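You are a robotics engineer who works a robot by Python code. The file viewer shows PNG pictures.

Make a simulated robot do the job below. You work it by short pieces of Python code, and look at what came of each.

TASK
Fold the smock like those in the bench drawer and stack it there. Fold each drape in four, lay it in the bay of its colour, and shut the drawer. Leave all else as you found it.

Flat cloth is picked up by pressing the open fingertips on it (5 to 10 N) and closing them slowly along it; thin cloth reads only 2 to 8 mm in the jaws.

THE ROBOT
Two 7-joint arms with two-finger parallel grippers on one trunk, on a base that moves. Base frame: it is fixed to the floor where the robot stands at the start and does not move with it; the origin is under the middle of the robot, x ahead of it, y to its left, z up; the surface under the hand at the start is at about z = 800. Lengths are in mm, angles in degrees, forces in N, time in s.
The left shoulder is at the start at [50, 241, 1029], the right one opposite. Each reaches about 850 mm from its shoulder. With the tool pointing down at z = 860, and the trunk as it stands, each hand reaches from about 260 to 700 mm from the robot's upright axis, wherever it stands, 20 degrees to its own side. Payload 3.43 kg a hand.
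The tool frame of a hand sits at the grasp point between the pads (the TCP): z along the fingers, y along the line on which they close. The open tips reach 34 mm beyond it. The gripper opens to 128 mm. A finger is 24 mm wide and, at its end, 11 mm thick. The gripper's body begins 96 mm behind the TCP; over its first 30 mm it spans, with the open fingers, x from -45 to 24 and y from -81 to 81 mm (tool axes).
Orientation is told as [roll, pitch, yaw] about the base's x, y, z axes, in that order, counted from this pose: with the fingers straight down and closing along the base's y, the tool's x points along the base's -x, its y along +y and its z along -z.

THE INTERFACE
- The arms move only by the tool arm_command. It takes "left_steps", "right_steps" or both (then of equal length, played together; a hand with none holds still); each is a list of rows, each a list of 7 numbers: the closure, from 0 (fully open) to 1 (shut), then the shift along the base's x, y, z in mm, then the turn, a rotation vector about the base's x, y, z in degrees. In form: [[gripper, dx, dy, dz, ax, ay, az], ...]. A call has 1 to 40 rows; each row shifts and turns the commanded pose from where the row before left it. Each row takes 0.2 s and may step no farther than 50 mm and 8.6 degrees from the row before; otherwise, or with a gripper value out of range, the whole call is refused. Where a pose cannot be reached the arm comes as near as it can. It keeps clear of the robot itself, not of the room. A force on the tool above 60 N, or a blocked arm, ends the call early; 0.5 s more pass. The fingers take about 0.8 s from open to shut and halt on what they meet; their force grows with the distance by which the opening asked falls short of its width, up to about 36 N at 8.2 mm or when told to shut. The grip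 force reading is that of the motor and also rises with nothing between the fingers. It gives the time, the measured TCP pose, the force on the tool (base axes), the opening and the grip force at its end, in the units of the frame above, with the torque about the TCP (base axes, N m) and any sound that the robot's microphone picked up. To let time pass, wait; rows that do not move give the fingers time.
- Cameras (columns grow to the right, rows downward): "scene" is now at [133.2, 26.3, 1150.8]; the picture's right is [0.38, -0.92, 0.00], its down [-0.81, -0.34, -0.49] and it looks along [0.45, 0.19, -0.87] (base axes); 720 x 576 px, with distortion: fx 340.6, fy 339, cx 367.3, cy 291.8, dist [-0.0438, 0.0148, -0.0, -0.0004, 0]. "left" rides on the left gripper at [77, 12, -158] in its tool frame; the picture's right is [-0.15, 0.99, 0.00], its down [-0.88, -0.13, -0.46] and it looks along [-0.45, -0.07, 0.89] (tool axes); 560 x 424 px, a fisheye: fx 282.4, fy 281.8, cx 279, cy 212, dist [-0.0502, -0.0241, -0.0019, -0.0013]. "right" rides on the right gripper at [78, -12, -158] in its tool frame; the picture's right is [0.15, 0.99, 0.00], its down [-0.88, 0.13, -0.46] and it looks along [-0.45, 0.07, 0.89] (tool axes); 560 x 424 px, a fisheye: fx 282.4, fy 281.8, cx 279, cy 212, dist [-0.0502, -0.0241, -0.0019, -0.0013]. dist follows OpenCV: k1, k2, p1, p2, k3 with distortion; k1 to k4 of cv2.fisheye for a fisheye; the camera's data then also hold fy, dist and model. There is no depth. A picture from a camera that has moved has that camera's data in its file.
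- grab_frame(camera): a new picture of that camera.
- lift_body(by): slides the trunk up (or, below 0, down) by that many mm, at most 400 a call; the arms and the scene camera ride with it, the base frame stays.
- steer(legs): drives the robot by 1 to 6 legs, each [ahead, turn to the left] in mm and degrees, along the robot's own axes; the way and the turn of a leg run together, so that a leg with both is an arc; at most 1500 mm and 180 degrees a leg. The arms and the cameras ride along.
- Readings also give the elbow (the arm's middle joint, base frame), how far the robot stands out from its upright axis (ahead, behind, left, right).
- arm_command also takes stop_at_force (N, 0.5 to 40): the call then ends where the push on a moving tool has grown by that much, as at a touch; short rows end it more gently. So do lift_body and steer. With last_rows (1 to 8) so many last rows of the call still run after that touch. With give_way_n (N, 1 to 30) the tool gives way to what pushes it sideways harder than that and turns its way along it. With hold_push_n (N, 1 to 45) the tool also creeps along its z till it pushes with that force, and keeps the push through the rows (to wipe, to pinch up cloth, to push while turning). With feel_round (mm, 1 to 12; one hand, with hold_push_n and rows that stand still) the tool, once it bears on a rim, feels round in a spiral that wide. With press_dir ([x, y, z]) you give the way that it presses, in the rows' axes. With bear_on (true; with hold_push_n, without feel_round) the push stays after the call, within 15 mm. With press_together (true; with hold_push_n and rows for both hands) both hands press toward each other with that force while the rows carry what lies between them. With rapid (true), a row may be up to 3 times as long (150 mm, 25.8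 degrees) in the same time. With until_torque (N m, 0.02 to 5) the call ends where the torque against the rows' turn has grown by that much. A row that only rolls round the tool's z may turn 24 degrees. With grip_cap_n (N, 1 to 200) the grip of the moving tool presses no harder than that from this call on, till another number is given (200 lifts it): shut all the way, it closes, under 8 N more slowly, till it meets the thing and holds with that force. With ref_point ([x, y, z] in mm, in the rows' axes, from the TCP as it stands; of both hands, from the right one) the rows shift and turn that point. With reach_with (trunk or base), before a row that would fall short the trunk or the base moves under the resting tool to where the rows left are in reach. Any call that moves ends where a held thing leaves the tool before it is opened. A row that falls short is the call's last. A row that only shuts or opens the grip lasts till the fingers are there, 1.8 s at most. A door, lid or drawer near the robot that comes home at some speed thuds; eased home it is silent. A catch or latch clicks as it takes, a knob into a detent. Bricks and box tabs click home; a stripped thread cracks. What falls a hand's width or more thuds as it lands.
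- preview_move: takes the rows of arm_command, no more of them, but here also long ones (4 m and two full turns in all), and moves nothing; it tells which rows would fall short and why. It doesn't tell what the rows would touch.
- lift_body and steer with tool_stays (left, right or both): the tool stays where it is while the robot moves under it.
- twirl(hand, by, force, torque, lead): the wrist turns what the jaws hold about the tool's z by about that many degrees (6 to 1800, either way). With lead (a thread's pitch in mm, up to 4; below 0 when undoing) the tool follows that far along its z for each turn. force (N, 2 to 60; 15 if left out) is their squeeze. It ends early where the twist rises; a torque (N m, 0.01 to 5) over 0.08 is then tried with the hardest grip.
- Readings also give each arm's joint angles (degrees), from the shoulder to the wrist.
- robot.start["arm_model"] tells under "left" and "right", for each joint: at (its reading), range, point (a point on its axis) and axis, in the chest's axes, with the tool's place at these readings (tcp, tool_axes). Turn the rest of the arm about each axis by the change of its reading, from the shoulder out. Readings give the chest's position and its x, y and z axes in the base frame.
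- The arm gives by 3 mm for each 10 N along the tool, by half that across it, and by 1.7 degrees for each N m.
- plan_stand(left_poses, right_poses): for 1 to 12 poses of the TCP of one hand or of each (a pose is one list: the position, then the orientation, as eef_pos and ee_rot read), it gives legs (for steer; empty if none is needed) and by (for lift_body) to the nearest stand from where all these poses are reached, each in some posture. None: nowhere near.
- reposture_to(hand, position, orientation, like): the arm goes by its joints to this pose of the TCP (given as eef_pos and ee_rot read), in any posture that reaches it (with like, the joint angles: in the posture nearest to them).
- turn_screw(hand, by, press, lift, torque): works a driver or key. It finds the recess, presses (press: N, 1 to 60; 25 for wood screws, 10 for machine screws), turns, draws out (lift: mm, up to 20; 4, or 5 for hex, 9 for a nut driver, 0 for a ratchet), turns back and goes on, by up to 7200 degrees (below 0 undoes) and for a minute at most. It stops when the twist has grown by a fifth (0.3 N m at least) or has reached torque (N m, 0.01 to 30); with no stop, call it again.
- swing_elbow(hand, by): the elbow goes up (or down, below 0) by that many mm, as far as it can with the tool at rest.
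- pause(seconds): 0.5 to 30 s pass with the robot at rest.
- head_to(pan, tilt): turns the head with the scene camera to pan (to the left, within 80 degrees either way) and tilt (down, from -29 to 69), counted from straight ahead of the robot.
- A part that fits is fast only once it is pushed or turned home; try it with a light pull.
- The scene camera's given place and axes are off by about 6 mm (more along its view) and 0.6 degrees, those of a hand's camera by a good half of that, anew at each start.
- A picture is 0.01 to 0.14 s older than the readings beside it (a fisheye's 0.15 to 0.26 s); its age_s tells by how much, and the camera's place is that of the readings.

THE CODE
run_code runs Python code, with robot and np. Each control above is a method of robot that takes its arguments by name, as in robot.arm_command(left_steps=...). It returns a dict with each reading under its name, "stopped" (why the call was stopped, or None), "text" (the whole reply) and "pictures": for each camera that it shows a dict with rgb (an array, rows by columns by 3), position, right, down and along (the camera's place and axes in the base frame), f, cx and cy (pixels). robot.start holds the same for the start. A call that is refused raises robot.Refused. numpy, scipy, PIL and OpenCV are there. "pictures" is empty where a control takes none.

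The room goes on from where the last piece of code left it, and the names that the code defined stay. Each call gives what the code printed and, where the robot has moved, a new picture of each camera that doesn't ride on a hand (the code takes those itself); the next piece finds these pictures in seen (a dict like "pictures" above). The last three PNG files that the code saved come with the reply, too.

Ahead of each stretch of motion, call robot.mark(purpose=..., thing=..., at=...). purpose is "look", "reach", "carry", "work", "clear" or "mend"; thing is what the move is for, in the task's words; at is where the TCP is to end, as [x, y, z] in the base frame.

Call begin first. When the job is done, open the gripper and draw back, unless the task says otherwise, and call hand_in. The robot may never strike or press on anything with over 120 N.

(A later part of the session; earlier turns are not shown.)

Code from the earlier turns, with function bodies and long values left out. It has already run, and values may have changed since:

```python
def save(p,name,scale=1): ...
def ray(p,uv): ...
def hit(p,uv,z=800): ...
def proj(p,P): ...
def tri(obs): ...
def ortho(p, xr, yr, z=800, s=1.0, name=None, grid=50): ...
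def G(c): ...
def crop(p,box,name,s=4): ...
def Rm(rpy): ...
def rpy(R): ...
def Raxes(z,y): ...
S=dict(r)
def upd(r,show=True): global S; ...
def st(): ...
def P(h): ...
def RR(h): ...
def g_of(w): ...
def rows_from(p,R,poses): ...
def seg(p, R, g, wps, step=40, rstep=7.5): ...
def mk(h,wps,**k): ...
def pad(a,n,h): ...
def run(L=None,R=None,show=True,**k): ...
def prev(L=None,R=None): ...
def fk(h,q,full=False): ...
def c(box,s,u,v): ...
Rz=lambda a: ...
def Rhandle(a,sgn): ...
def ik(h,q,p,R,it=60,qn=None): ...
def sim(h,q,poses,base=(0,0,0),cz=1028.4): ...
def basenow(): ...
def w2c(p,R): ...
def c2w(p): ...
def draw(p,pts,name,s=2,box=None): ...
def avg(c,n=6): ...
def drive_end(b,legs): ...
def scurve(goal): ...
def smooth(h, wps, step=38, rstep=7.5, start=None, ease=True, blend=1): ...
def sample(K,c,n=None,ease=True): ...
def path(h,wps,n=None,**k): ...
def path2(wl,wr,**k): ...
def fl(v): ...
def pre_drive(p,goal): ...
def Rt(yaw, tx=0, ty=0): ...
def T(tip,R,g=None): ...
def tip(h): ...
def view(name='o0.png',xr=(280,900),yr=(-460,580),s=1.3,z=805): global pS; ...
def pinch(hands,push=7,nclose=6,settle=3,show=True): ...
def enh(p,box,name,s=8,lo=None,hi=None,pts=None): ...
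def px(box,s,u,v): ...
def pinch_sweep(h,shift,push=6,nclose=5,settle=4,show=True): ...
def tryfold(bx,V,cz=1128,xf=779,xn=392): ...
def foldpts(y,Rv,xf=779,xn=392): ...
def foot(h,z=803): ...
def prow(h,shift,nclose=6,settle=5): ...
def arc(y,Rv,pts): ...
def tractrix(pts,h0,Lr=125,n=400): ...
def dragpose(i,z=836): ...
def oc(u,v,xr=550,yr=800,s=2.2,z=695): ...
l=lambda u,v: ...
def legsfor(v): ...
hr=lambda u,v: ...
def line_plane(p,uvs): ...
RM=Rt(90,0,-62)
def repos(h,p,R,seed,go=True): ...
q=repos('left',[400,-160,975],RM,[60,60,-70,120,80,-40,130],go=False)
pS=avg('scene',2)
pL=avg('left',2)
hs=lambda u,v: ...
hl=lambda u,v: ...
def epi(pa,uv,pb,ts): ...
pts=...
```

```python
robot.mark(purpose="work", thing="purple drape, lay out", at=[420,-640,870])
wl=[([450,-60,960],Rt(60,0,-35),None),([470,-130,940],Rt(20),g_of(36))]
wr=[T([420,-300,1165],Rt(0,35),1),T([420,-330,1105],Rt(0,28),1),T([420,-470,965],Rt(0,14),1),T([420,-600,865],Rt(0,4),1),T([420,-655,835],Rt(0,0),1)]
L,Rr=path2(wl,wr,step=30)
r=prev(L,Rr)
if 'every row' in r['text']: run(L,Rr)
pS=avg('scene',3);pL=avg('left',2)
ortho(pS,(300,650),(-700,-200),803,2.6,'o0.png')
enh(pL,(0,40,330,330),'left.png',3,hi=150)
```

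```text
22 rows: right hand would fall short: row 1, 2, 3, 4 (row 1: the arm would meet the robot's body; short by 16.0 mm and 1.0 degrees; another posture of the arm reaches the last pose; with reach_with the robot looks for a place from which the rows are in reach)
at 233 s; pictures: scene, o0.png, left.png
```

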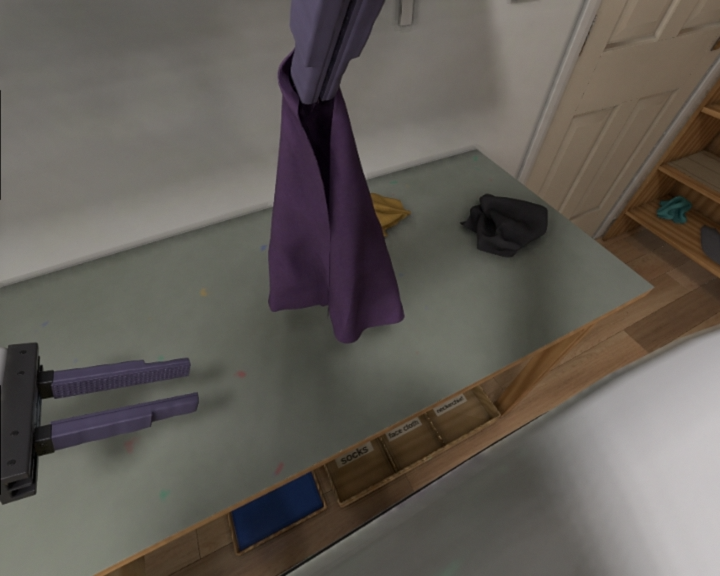

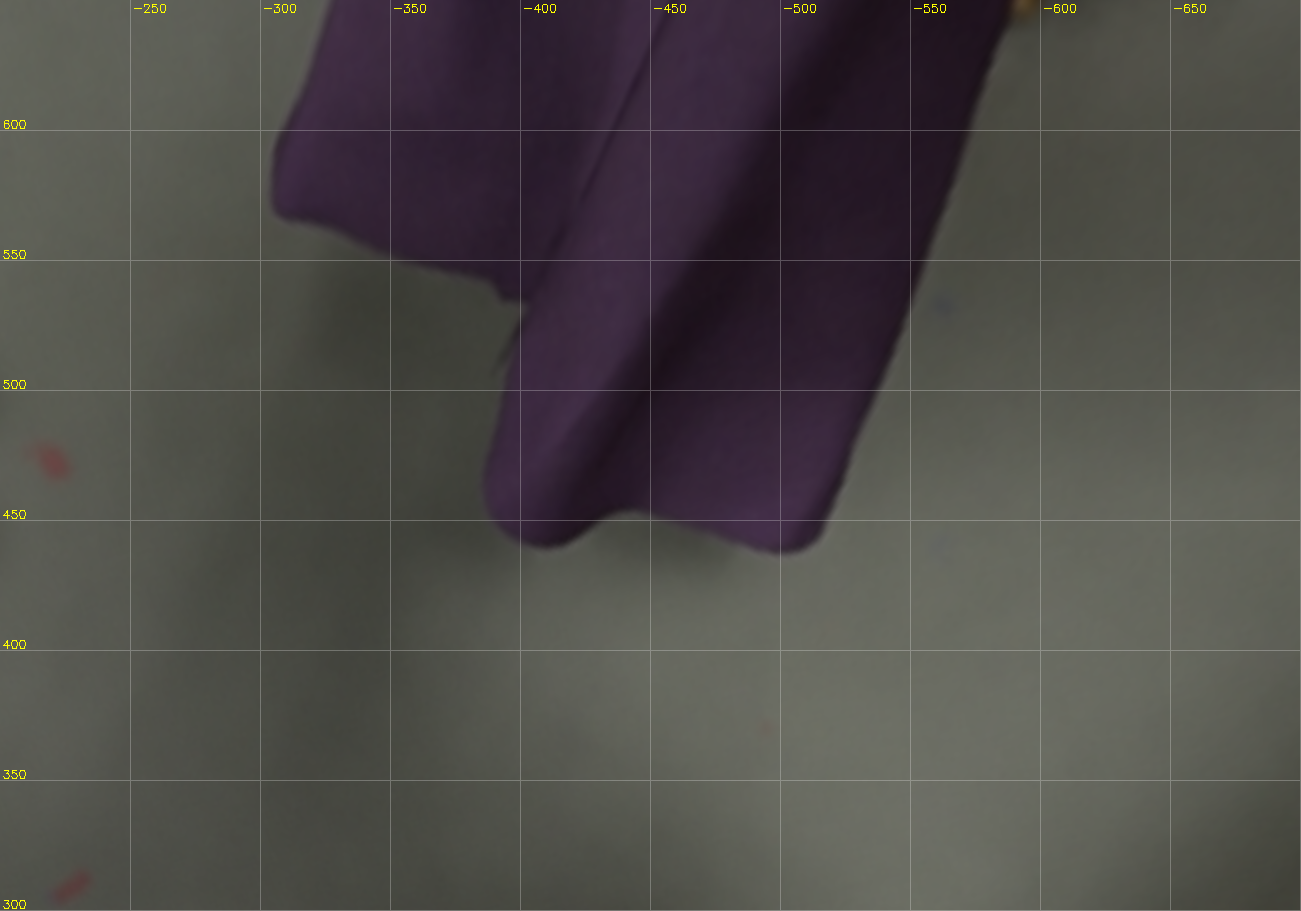

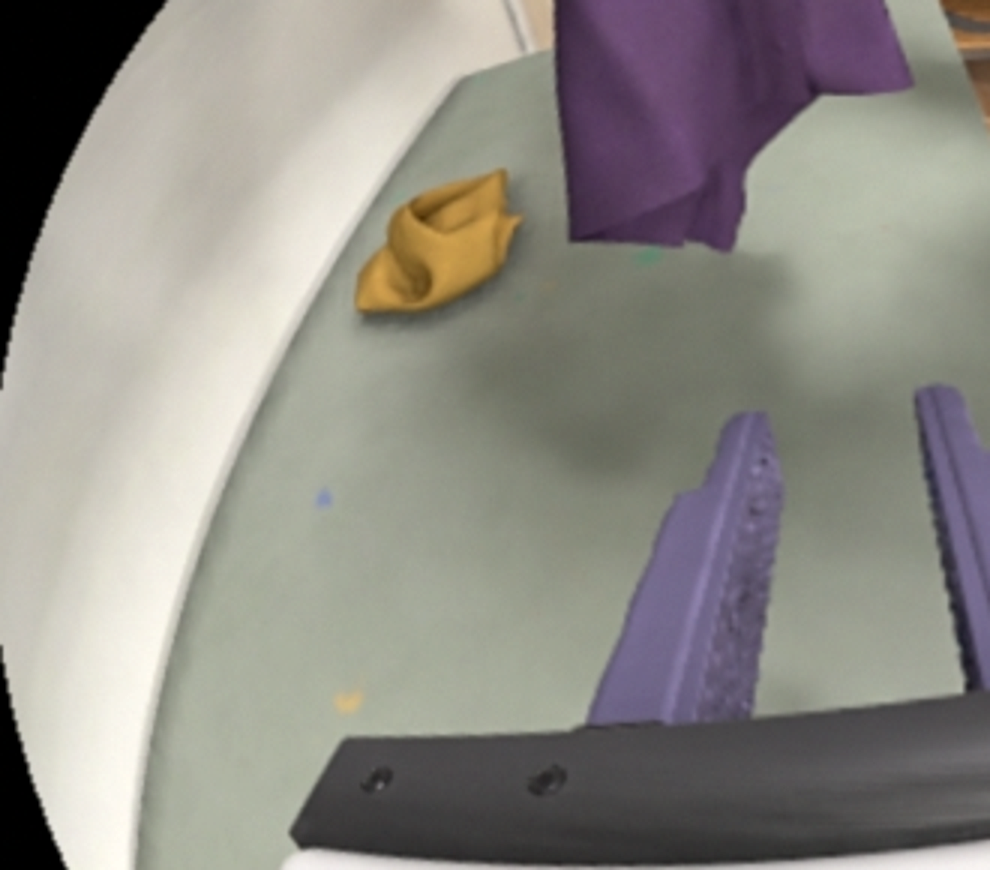

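```python
def go(wl=None,wr=None,show=True,tol=0,**k):
    kk={x:k.pop(x) for x in list(k) if x in('step','rstep')}
    if wl and wr: L,Rr=path2(wl,wr,**kk)
    else:
        L=path('left',wl,**kk) if wl else None;Rr=path('right',wr,**kk) if wr else None
    a={}
    if L:a['left_steps']=L[:40]
    if Rr:a['right_steps']=Rr[:40]
    r=robot.preview_move(**a)
    if 'every row' in r['text'] or tol:
        if 'every row' not in r['text']: print(r['text'])
        run(L,Rr,show=show,**k);return not S['stopped']
    print('NOT RUN',len(L or Rr),r['text']);return False
wr=[T([435,-372,1195],Rt(0,30),1),T([435,-310,1150],Rt(0,20),1),T([430,-335,1105],Rt(0,18),1),T([425,-470,965],Rt(0,10),1),T([420,-600,865],Rt(0,4),1),T([420,-655,835],Rt(0,0),1)]
go(wl,wr,step=30)
pS=avg('scene',3);pL=avg('left',2)
ortho(pS,(300,650),(-700,-200),803,2.6,'o0.png')
enh(pL,(0,40,330,330),'left.png',3,hi=150)
```

```text
t 237.7 stopped None base [33.2, -249.6, -0.4] chest [29.3, -252.3, 1187.8]
  left [470.5, -132.0, 939.4] [-0.1, -0.1, 20.0] F [-0.3, 0.3, 0.5] w 35.7 g 0.0 q [79.3, 33.4, -78.8, 104.0, 82.5, -97.2, 89.6] elb [346.3, 139.3, 1139.2]
  right [418.9, -653.6, 869.4] [0.2, -0.2, -0.3] F [-0.4, -0.6, 0.4] w 2.2 g 35.2 q [86.4, 77.5, -101.2, 109.7, -95.8, 76.2, -147.0] elb [163.9, -794.3, 1175.3]
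  > left joints allow a turn about the tool's z of: [260.0, -80.0]
  > right joints allow a turn about the tool's z of: [320.0, -20.0]
  > stops so far: 1
at 238 s; pictures: scene, o0.png, left.png
```

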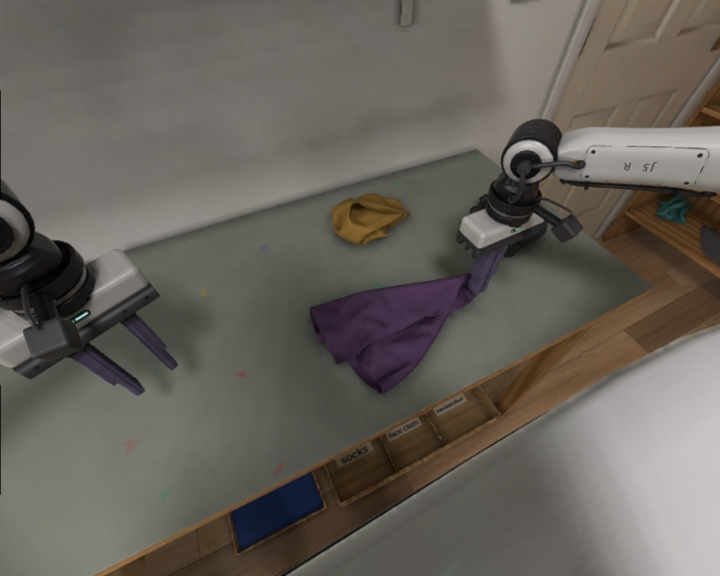

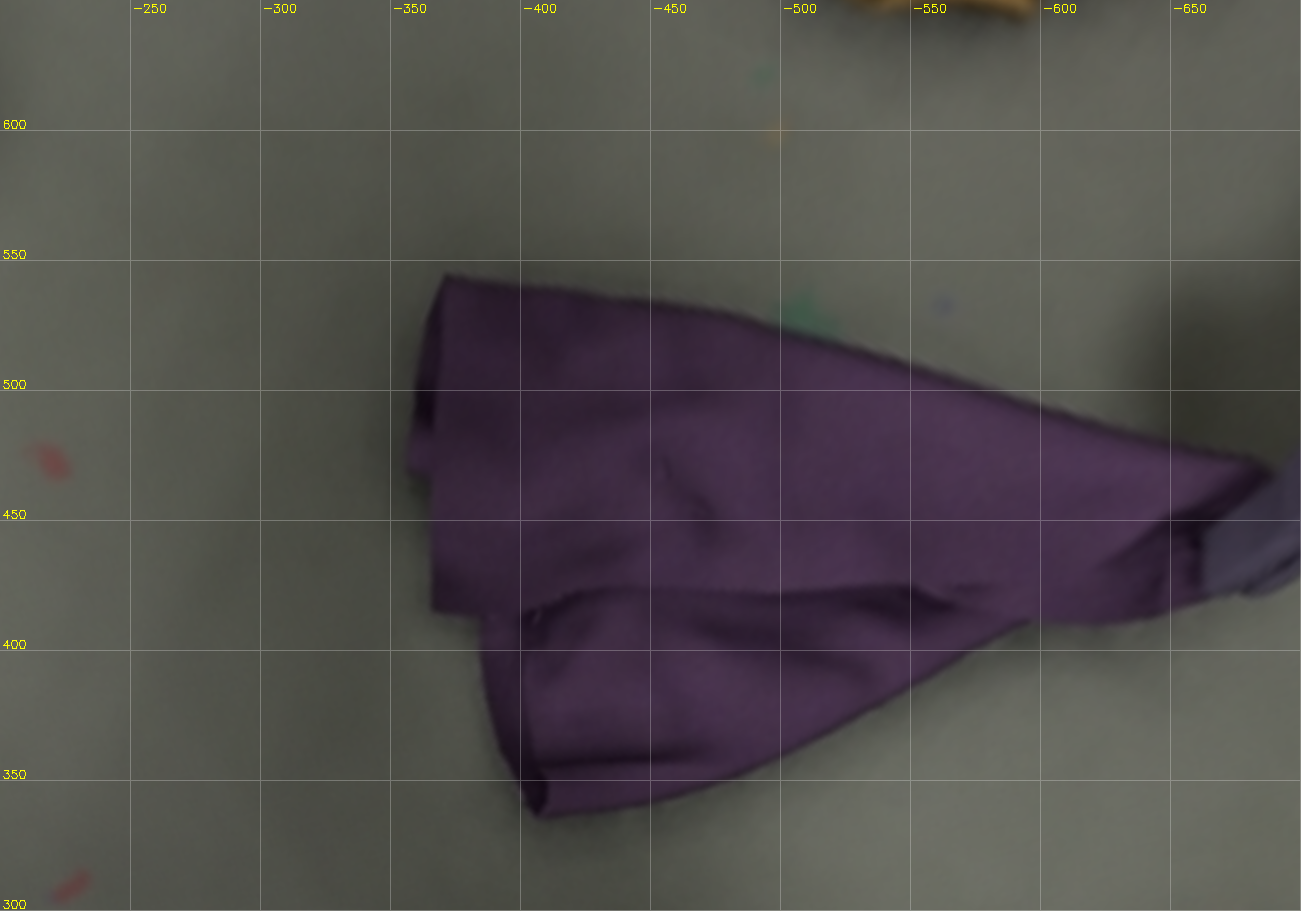

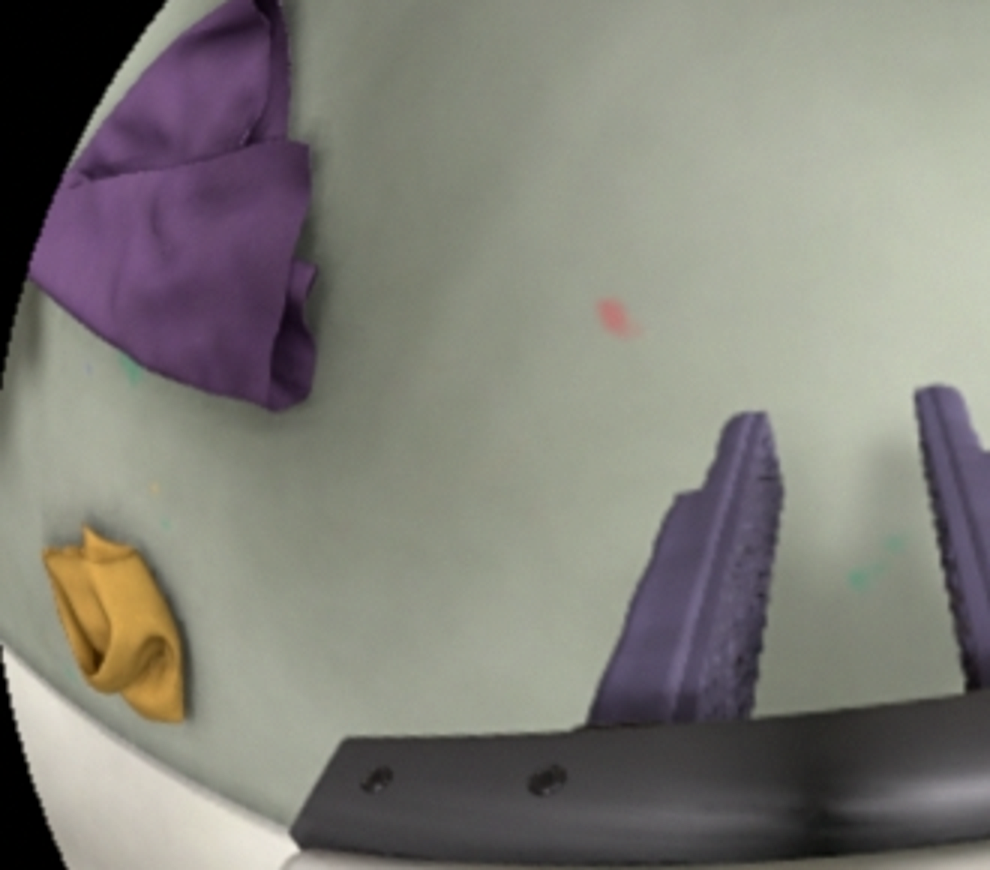

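```python
print(tri([(pS,proj(pS,[[415,-366,803]])[0]),(pL,px((0,40),3,308,146))]))
RLp=Rt(-90,0,-10)
robot.mark(purpose="reach", thing="purple drape's second corner", at=[443,-376,838])
go([T([450,-330,880],Rt(-60,0,-10),g_of(32)),T([443,-381,835],RLp)],None)
pL=avg('left',2)
enh(pL,(130,40,430,300),'left.png',4,hi=140,pts=foot('left'))
```

```text
(array([ 419.6, -367.5,  794.1]), [0.4, 0.4])
t 241.6 stopped None base [33.2, -249.6, -0.4] chest [29.4, -252.3, 1187.0]
  left [441.6, -374.8, 868.0] [0.3, -10.0, -90.0] F [0.0, -0.1, -0.4] w 32.0 g 0.0 q [75.8, -1.2, -89.0, 80.6, 76.9, -79.1, -7.9] elb [381.2, -38.9, 1111.8]
  right [419.0, -653.3, 869.0] [0.2, -0.3, -0.3] F [-0.3, 0.3, -0.2] w 2.2 g 35.4 q [89.3, 77.4, -104.4, 109.8, -95.4, 75.6, -146.9] elb [162.1, -792.9, 1179.3]
  > left joints allow a turn about the tool's z of: [160.0, -200.0]
  > stops so far: 1
at 242 s; pictures: scene, left.png
```

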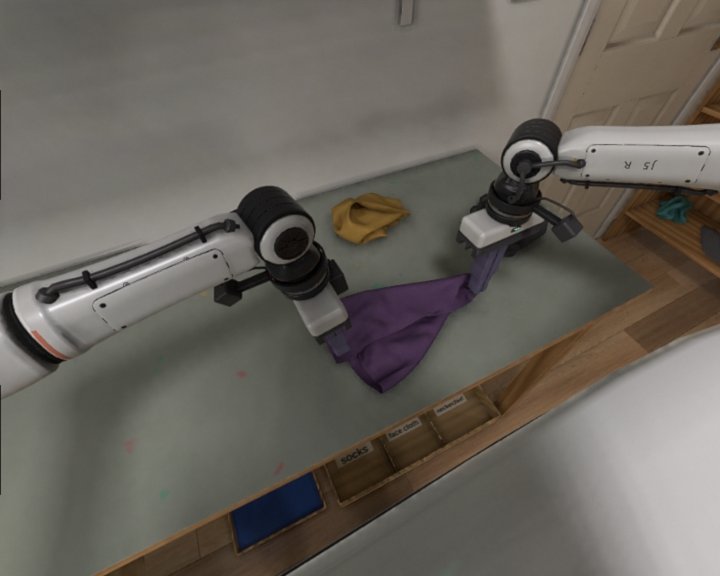

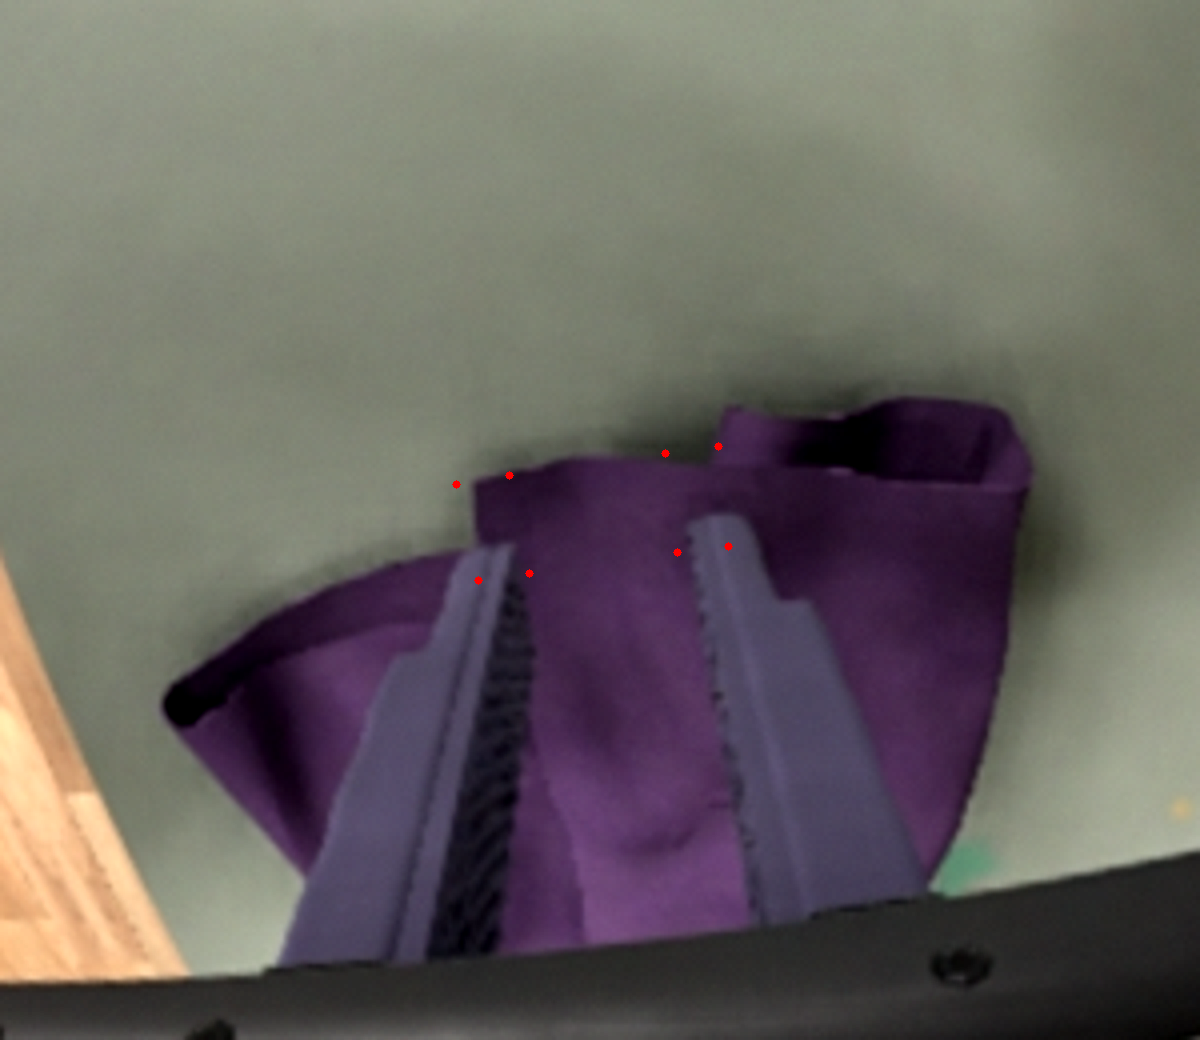

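```python
go([T([443,-384,809],Rt(-90,0,-6))],None,step=14,show=False)
pinch('left',push=7,settle=5,nclose=6)
pL=G('left');enh(pL,(130,40,430,300),'left.png',3,hi=140)
print(tip('left'),tip('right'))
```

```text
t 246.7 stopped None base [33.2, -249.6, -0.4] chest [28.9, -252.1, 1186.9]
  left [444.4, -380.6, 836.2] [0.0, -5.9, -89.9] F [0.0, 1.2, 6.3] w 1.9 g 36.2 q [73.7, -6.0, -91.5, 72.9, 75.5, -79.7, -10.0] elb [373.7, -64.4, 1099.9]
  right [417.4, -651.0, 869.9] [0.2, -0.3, -0.3] F [0.3, 0.2, -0.4] w 2.2 g 36.0 q [89.4, 77.4, -104.4, 109.9, -95.4, 75.7, -146.9] elb [162.1, -792.9, 1179.3]
  > left joints allow a turn about the tool's z of: [160.0, -190.0]
  > stops so far: 1
[ 444.40609983 -384.09494093  802.38010422] [ 417.57864066 -650.88225159  835.9006732 ]
at 247 s; pictures: scene, left.png
```

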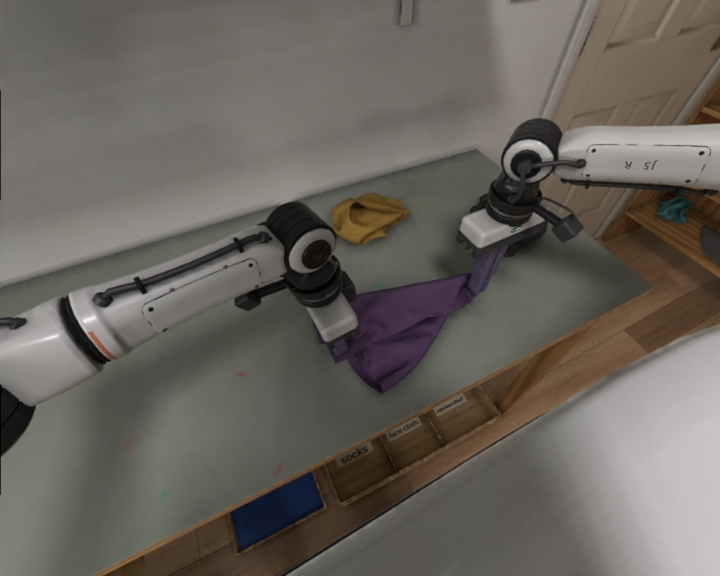

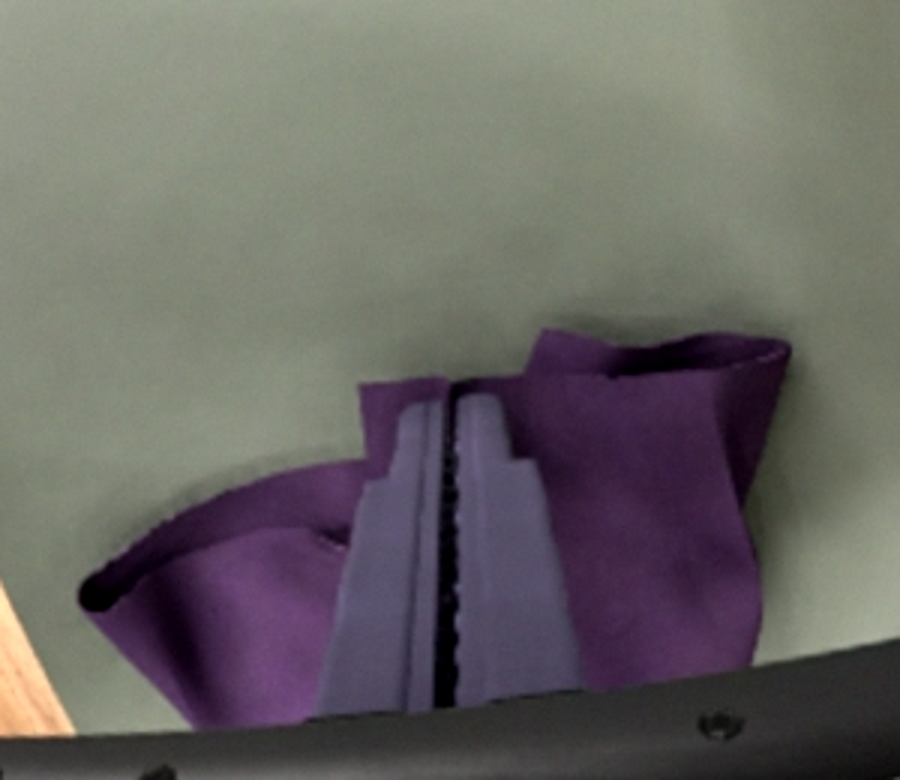

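```python
robot.mark(purpose="work", thing="purple drape, spread", at=[430,-110,1215])
wl=[T([444,-360,850],Rt(-90,0,-6),1),T([445,-230,1020],Rt(-90,10,-4),1),T([450,-112,1185],Rt(-90,22,0),1)]
wr=[T([422,-630,870],Rt(5,0),1),T([435,-503,1025],Rt(28,10),1),T([450,-388,1185],Rt(50,22),1)]
go(wl,wr,step=32)
upd(robot.head_to(pan=0,tilt=50),False)
robot.pause(seconds=1)
pS=G('scene');save(pS,'c0.png',2)
```

```text
t 250.6 stopped None base [33.2, -249.6, -0.4] chest [29.4, -252.3, 1186.9]
  left [437.2, -113.3, 1211.9] [21.8, 0.1, -90.2] F [-0.2, 0.7, -0.3] w 1.9 g 35.8 q [123.0, 38.5, -78.9, 111.3, 105.0, -103.5, -14.5] elb [292.3, 163.7, 1327.7]
  right [438.6, -390.9, 1214.0] [-17.1, -13.6, 52.1] F [0.5, 0.0, -0.2] w 2.2 g 35.8 q [123.4, 36.8, -79.5, 109.8, -75.1, 103.1, -154.9] elb [293.5, -664.7, 1332.3]
  > left joints allow a turn about the tool's z of: [160.0, -190.0]
  > right joints allow a turn about the tool's z of: [350.0, -20.0]
  > stops so far: 1
at 253 s; pictures: scene, c0.png
```

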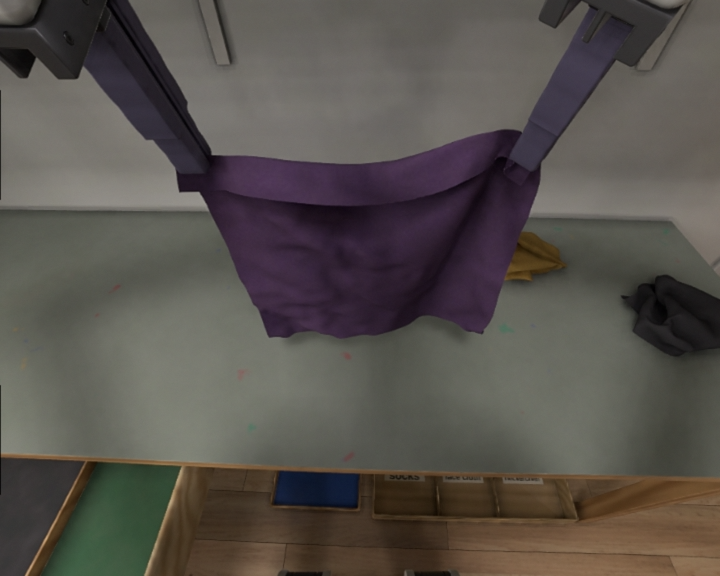

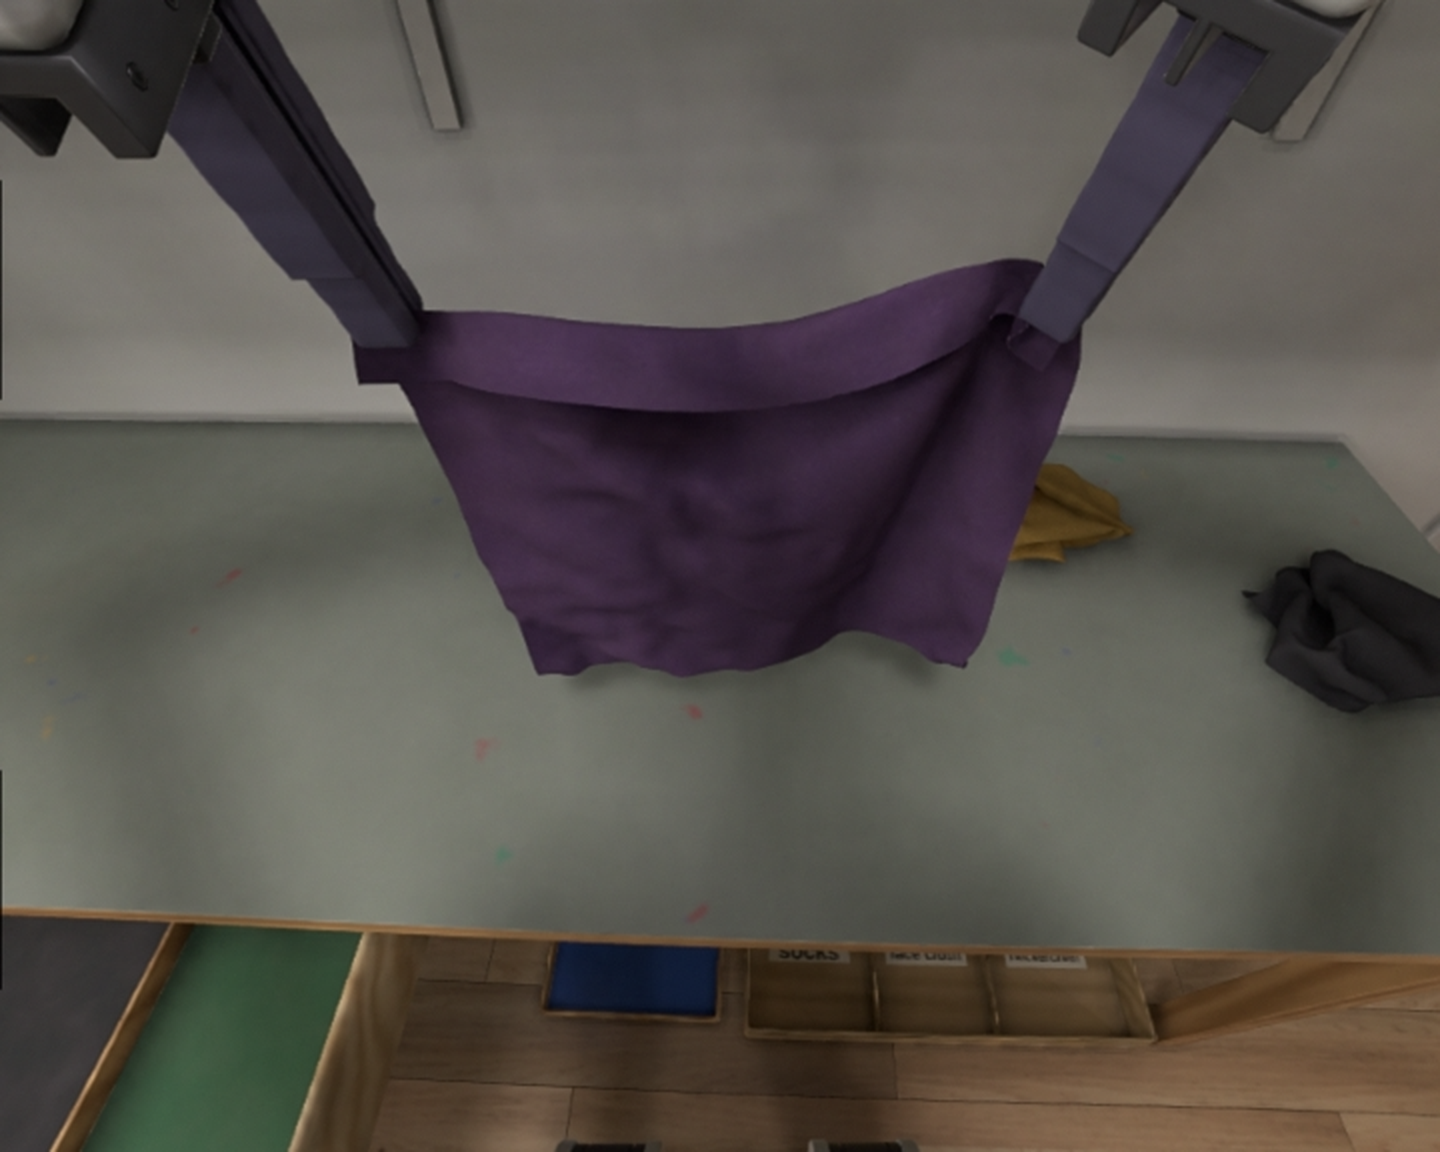

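```python
def hitx(p,uv,x):
    d=ray(p,uv);o=p['position'];return (o+d*((x-o[0])/d[:,:1])).round()
pS=avg('scene',3);pR=avg('right',2);pL=avg('left',2)
for x in (450,470,490): print(hitx(pS,[(269,337),(483,333)],x))
enh(pS,(440,100,580,220),'c0.png',8,hi=110)
enh(pR,(100,0,560,300),'right.png',3,hi=140)
enh(pL,(0,0,560,330),'left.png',2,hi=140)
```

```text
[[ 450. -112.  899.]
 [ 450. -424.  906.]]
[[ 470. -102.  868.]
 [ 470. -437.  876.]]
[[ 490.  -91.  837.]
 [ 490. -450.  845.]]
at 254 s; pictures: c0.png, right.png, left.png
```

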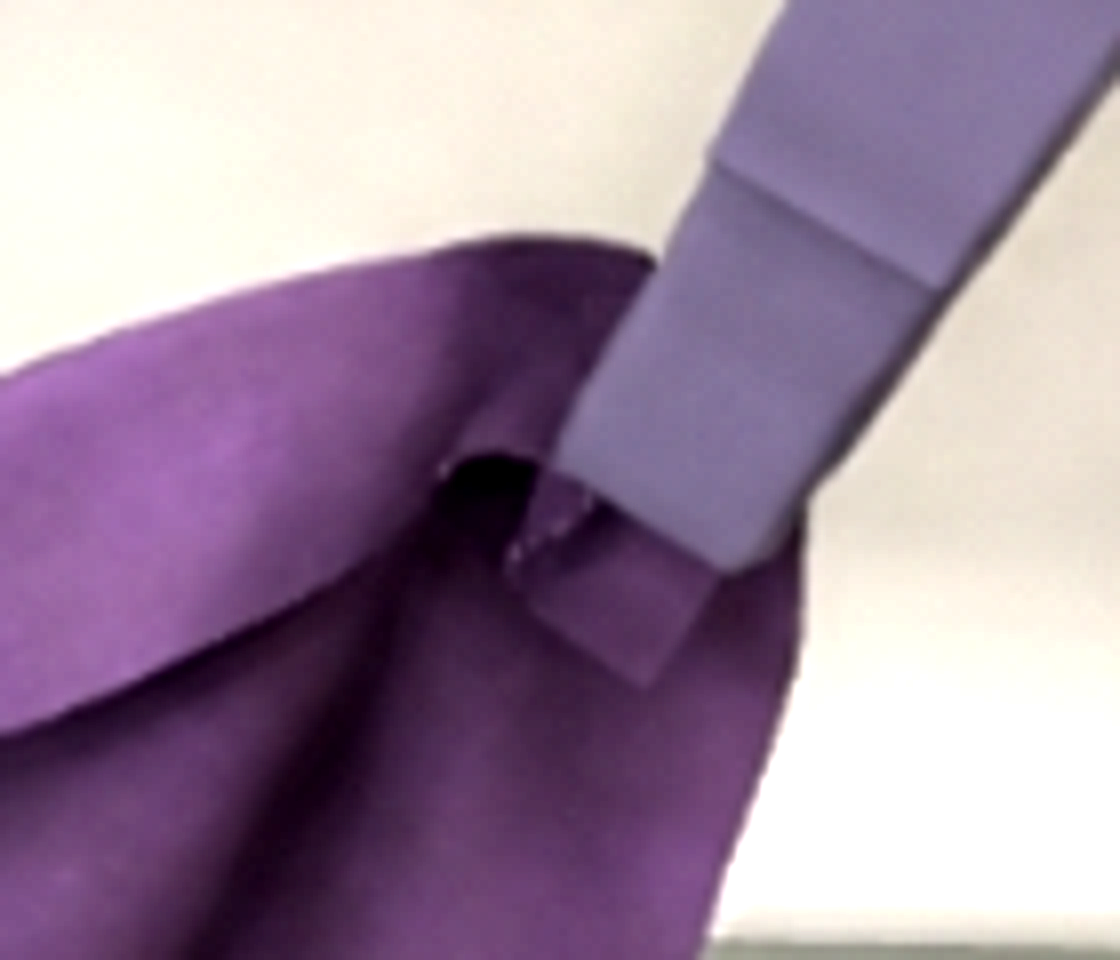

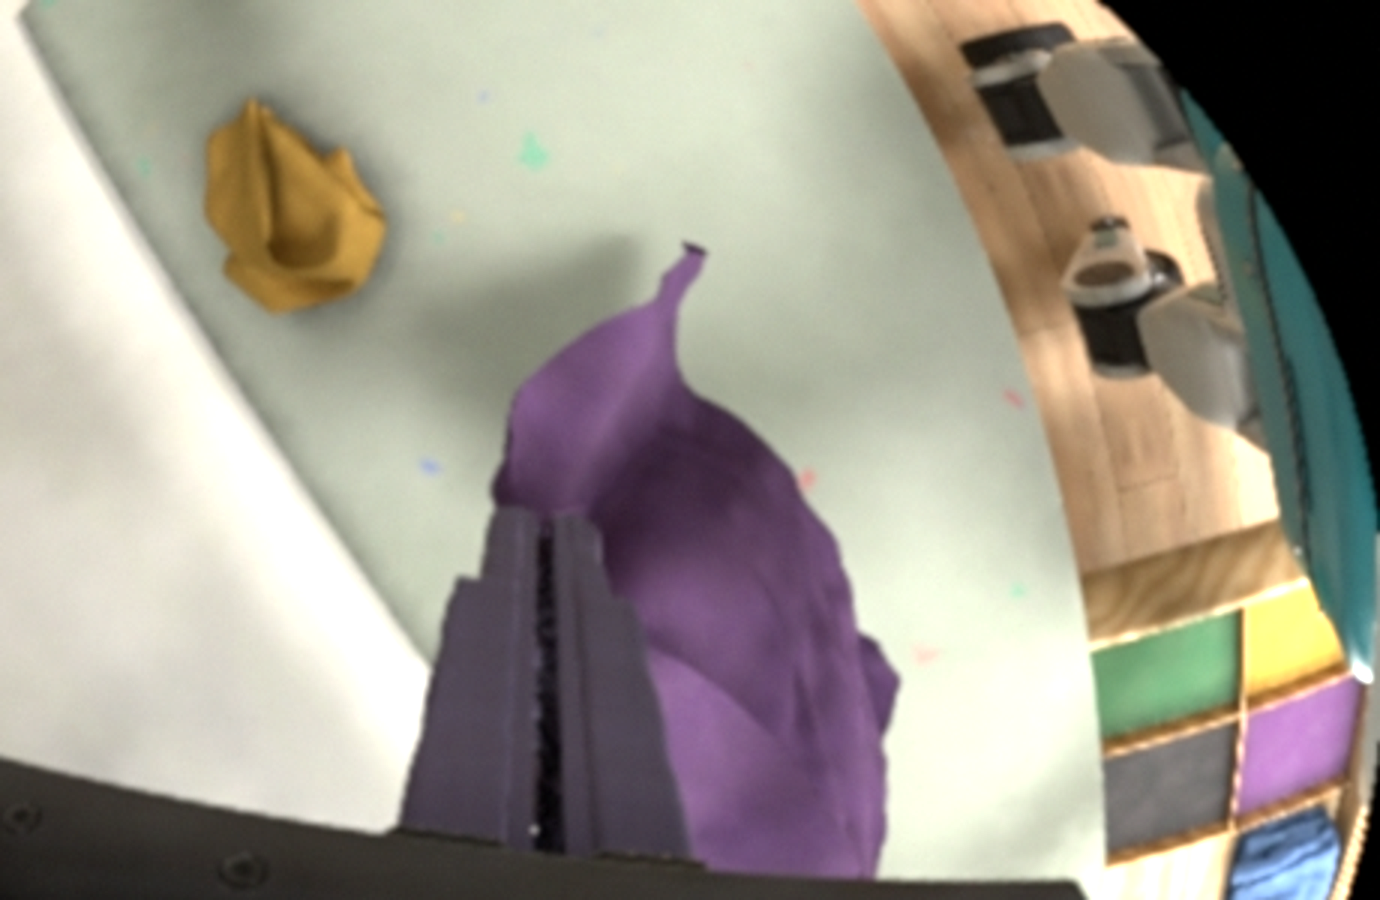

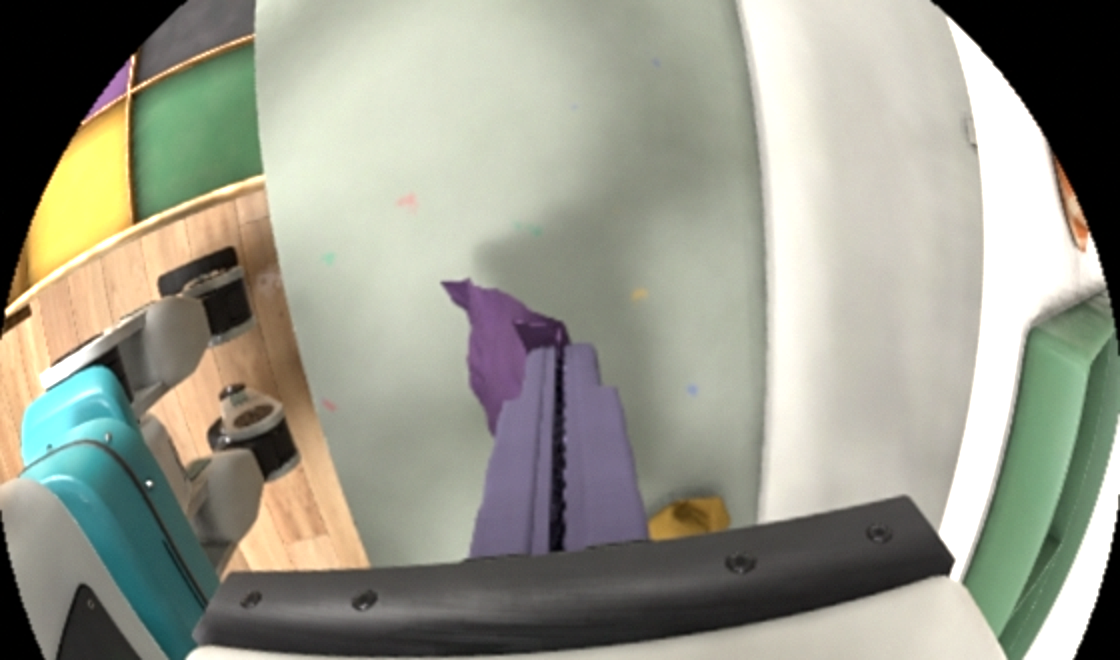

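```python
print(tri([(pS,(269,337)),(pL,(221,141))]),tri([(pS,(483,333)),(pR,(333,83))]))
def both(pts,yl,yr,RLf,RRf):
    return [T([x,yl,z],RLf(t),1) for x,z,t in pts],[T([x,yr,z],RRf(t),1) for x,z,t in pts]
fL=lambda t:Rt(-90,t,0); fR=lambda t:Rt(55,t,0)
robot.mark(purpose="work", thing="purple drape, first fold", at=[585,-108,935])
wl,wr=both([(360,1160,14),(330,1135,10),(350,1105,9),(450,1015,6),(585,900,4)],-106,-394,fL,fR)
go(wl,wr,step=26)
pS=avg('scene',2);ortho(pS,(280,720),(-520,20),803,2.2,'o0.png')
pL=G('left');enh(pL,(0,0,560,330),'left.png',2,hi=160)
```

```text
(array([ 452.9, -115.7,  901.3]), [5.0, 5.0]) (array([ 436.7, -415.8,  927.3]), [0.3, 0.3])
NOT RUN 21 right hand would fall short: row 18, 19, 20, 21 (row 18: joint 7 at its end (1 is at the shoulder); short by 23.0 mm and 0.0 degrees; another posture of the arm reaches the last pose; with reach_with the robot looks for a place from which the rows are in reach)
at 254 s; pictures: scene, o0.png, left.png
```

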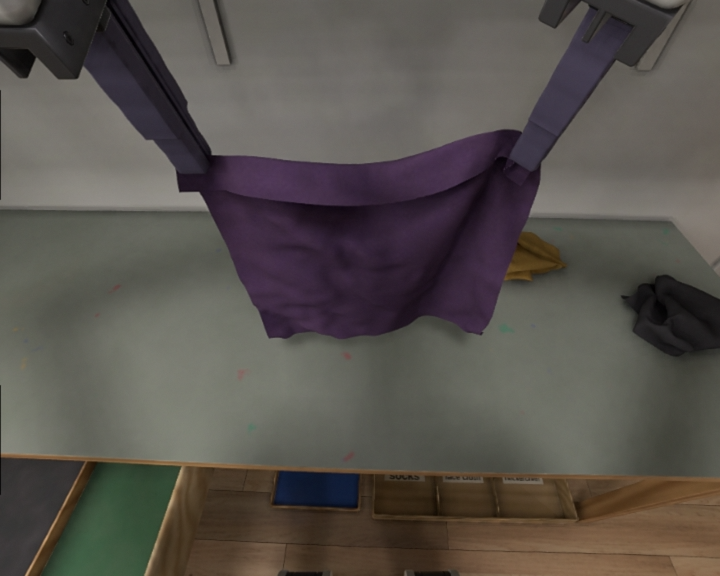

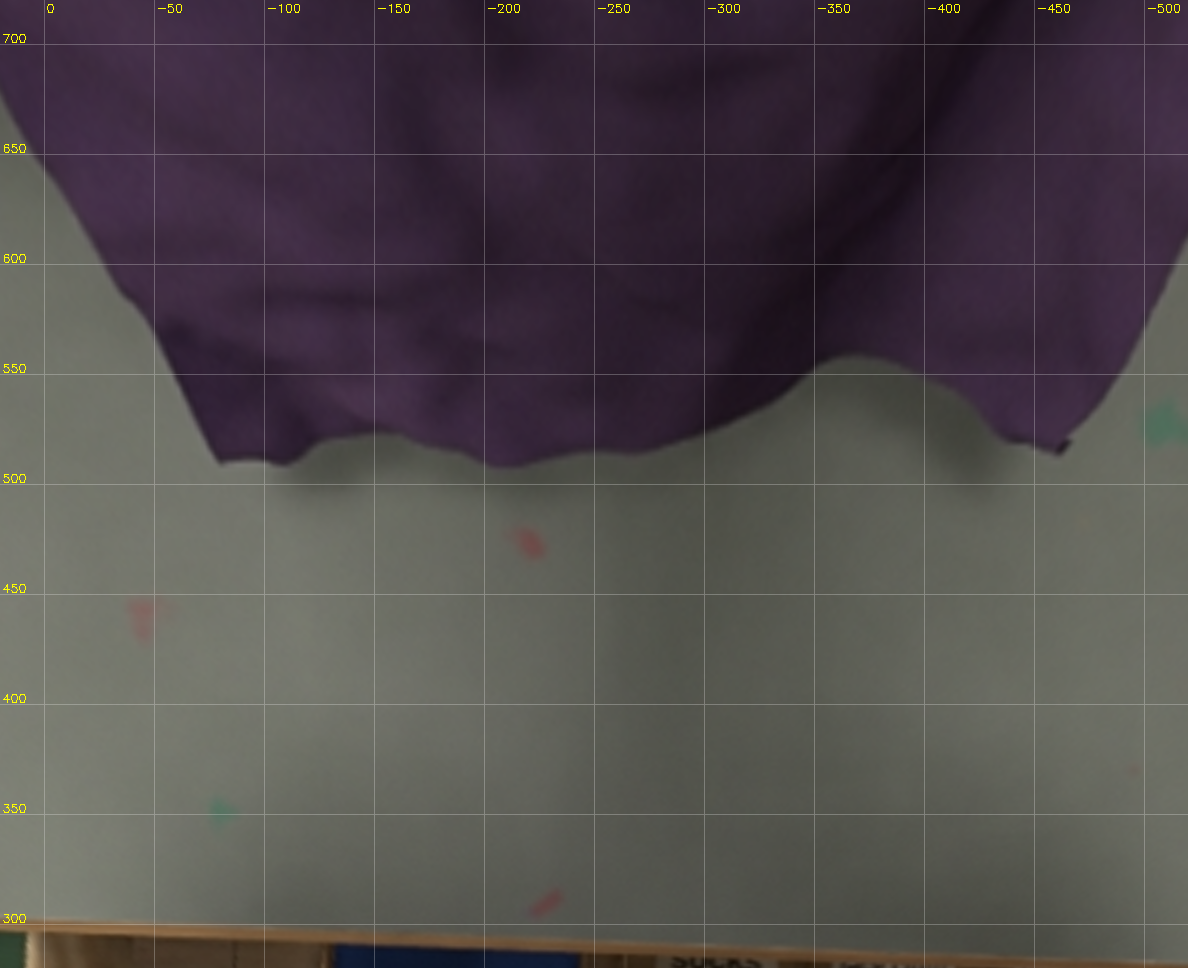

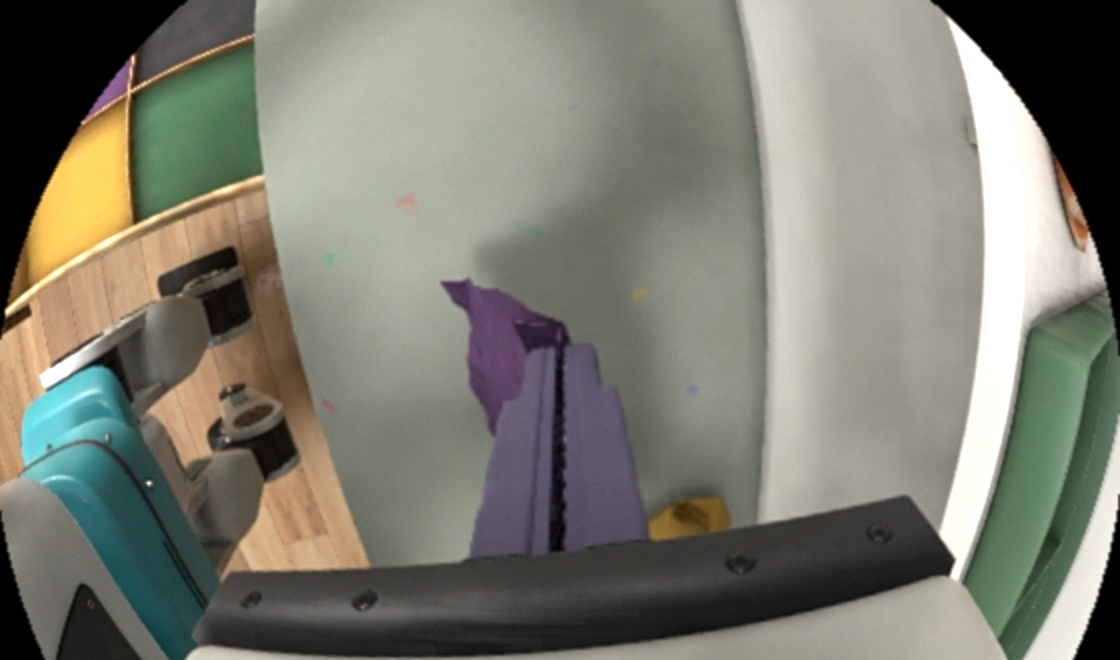

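```python
pts=[(370,1145,14),(335,1105,8),(352,1068,7),(450,980,5),(570,885,4)]
wl=[T([x,-106,z],Rt(-90,t),1) for x,z,t in pts]
wr=[T([x,-394,z-8],Rt(yw,t),1) for (x,z,t),yw in zip(pts,(55,58,58,50,38))]
go(wl,wr,step=26)
pS=avg('scene',2);ortho(pS,(280,720),(-520,20),803,2.2,'o0.png')
pL=G('left');enh(pL,(0,0,560,330),'left.png',2,hi=160)
```

```text
t 258.8 stopped None base [33.2, -249.6, -0.4] chest [29.4, -252.2, 1186.9]
  left [565.9, -104.2, 918.9] [4.2, 0.1, -89.8] F [0.0, -0.2, -1.3] w 1.9 g 36.6 q [91.9, 30.3, -98.5, 84.6, 88.7, -80.2, -34.9] elb [359.7, 128.6, 1191.2]
  right [565.6, -393.8, 912.3] [-2.5, -3.5, 38.2] F [0.1, -0.2, -0.5] w 2.2 g 36.1 q [90.0, 28.3, -97.1, 83.3, -92.4, 80.3, -163.2] elb [360.8, -626.7, 1183.8]
  > left joints allow a turn about the tool's z of: [130.0, -200.0]
  > right joints allow a turn about the tool's z of: [330.0, 0.0]
  > stops so far: 1
at 259 s; pictures: scene, o0.png, left.png
```

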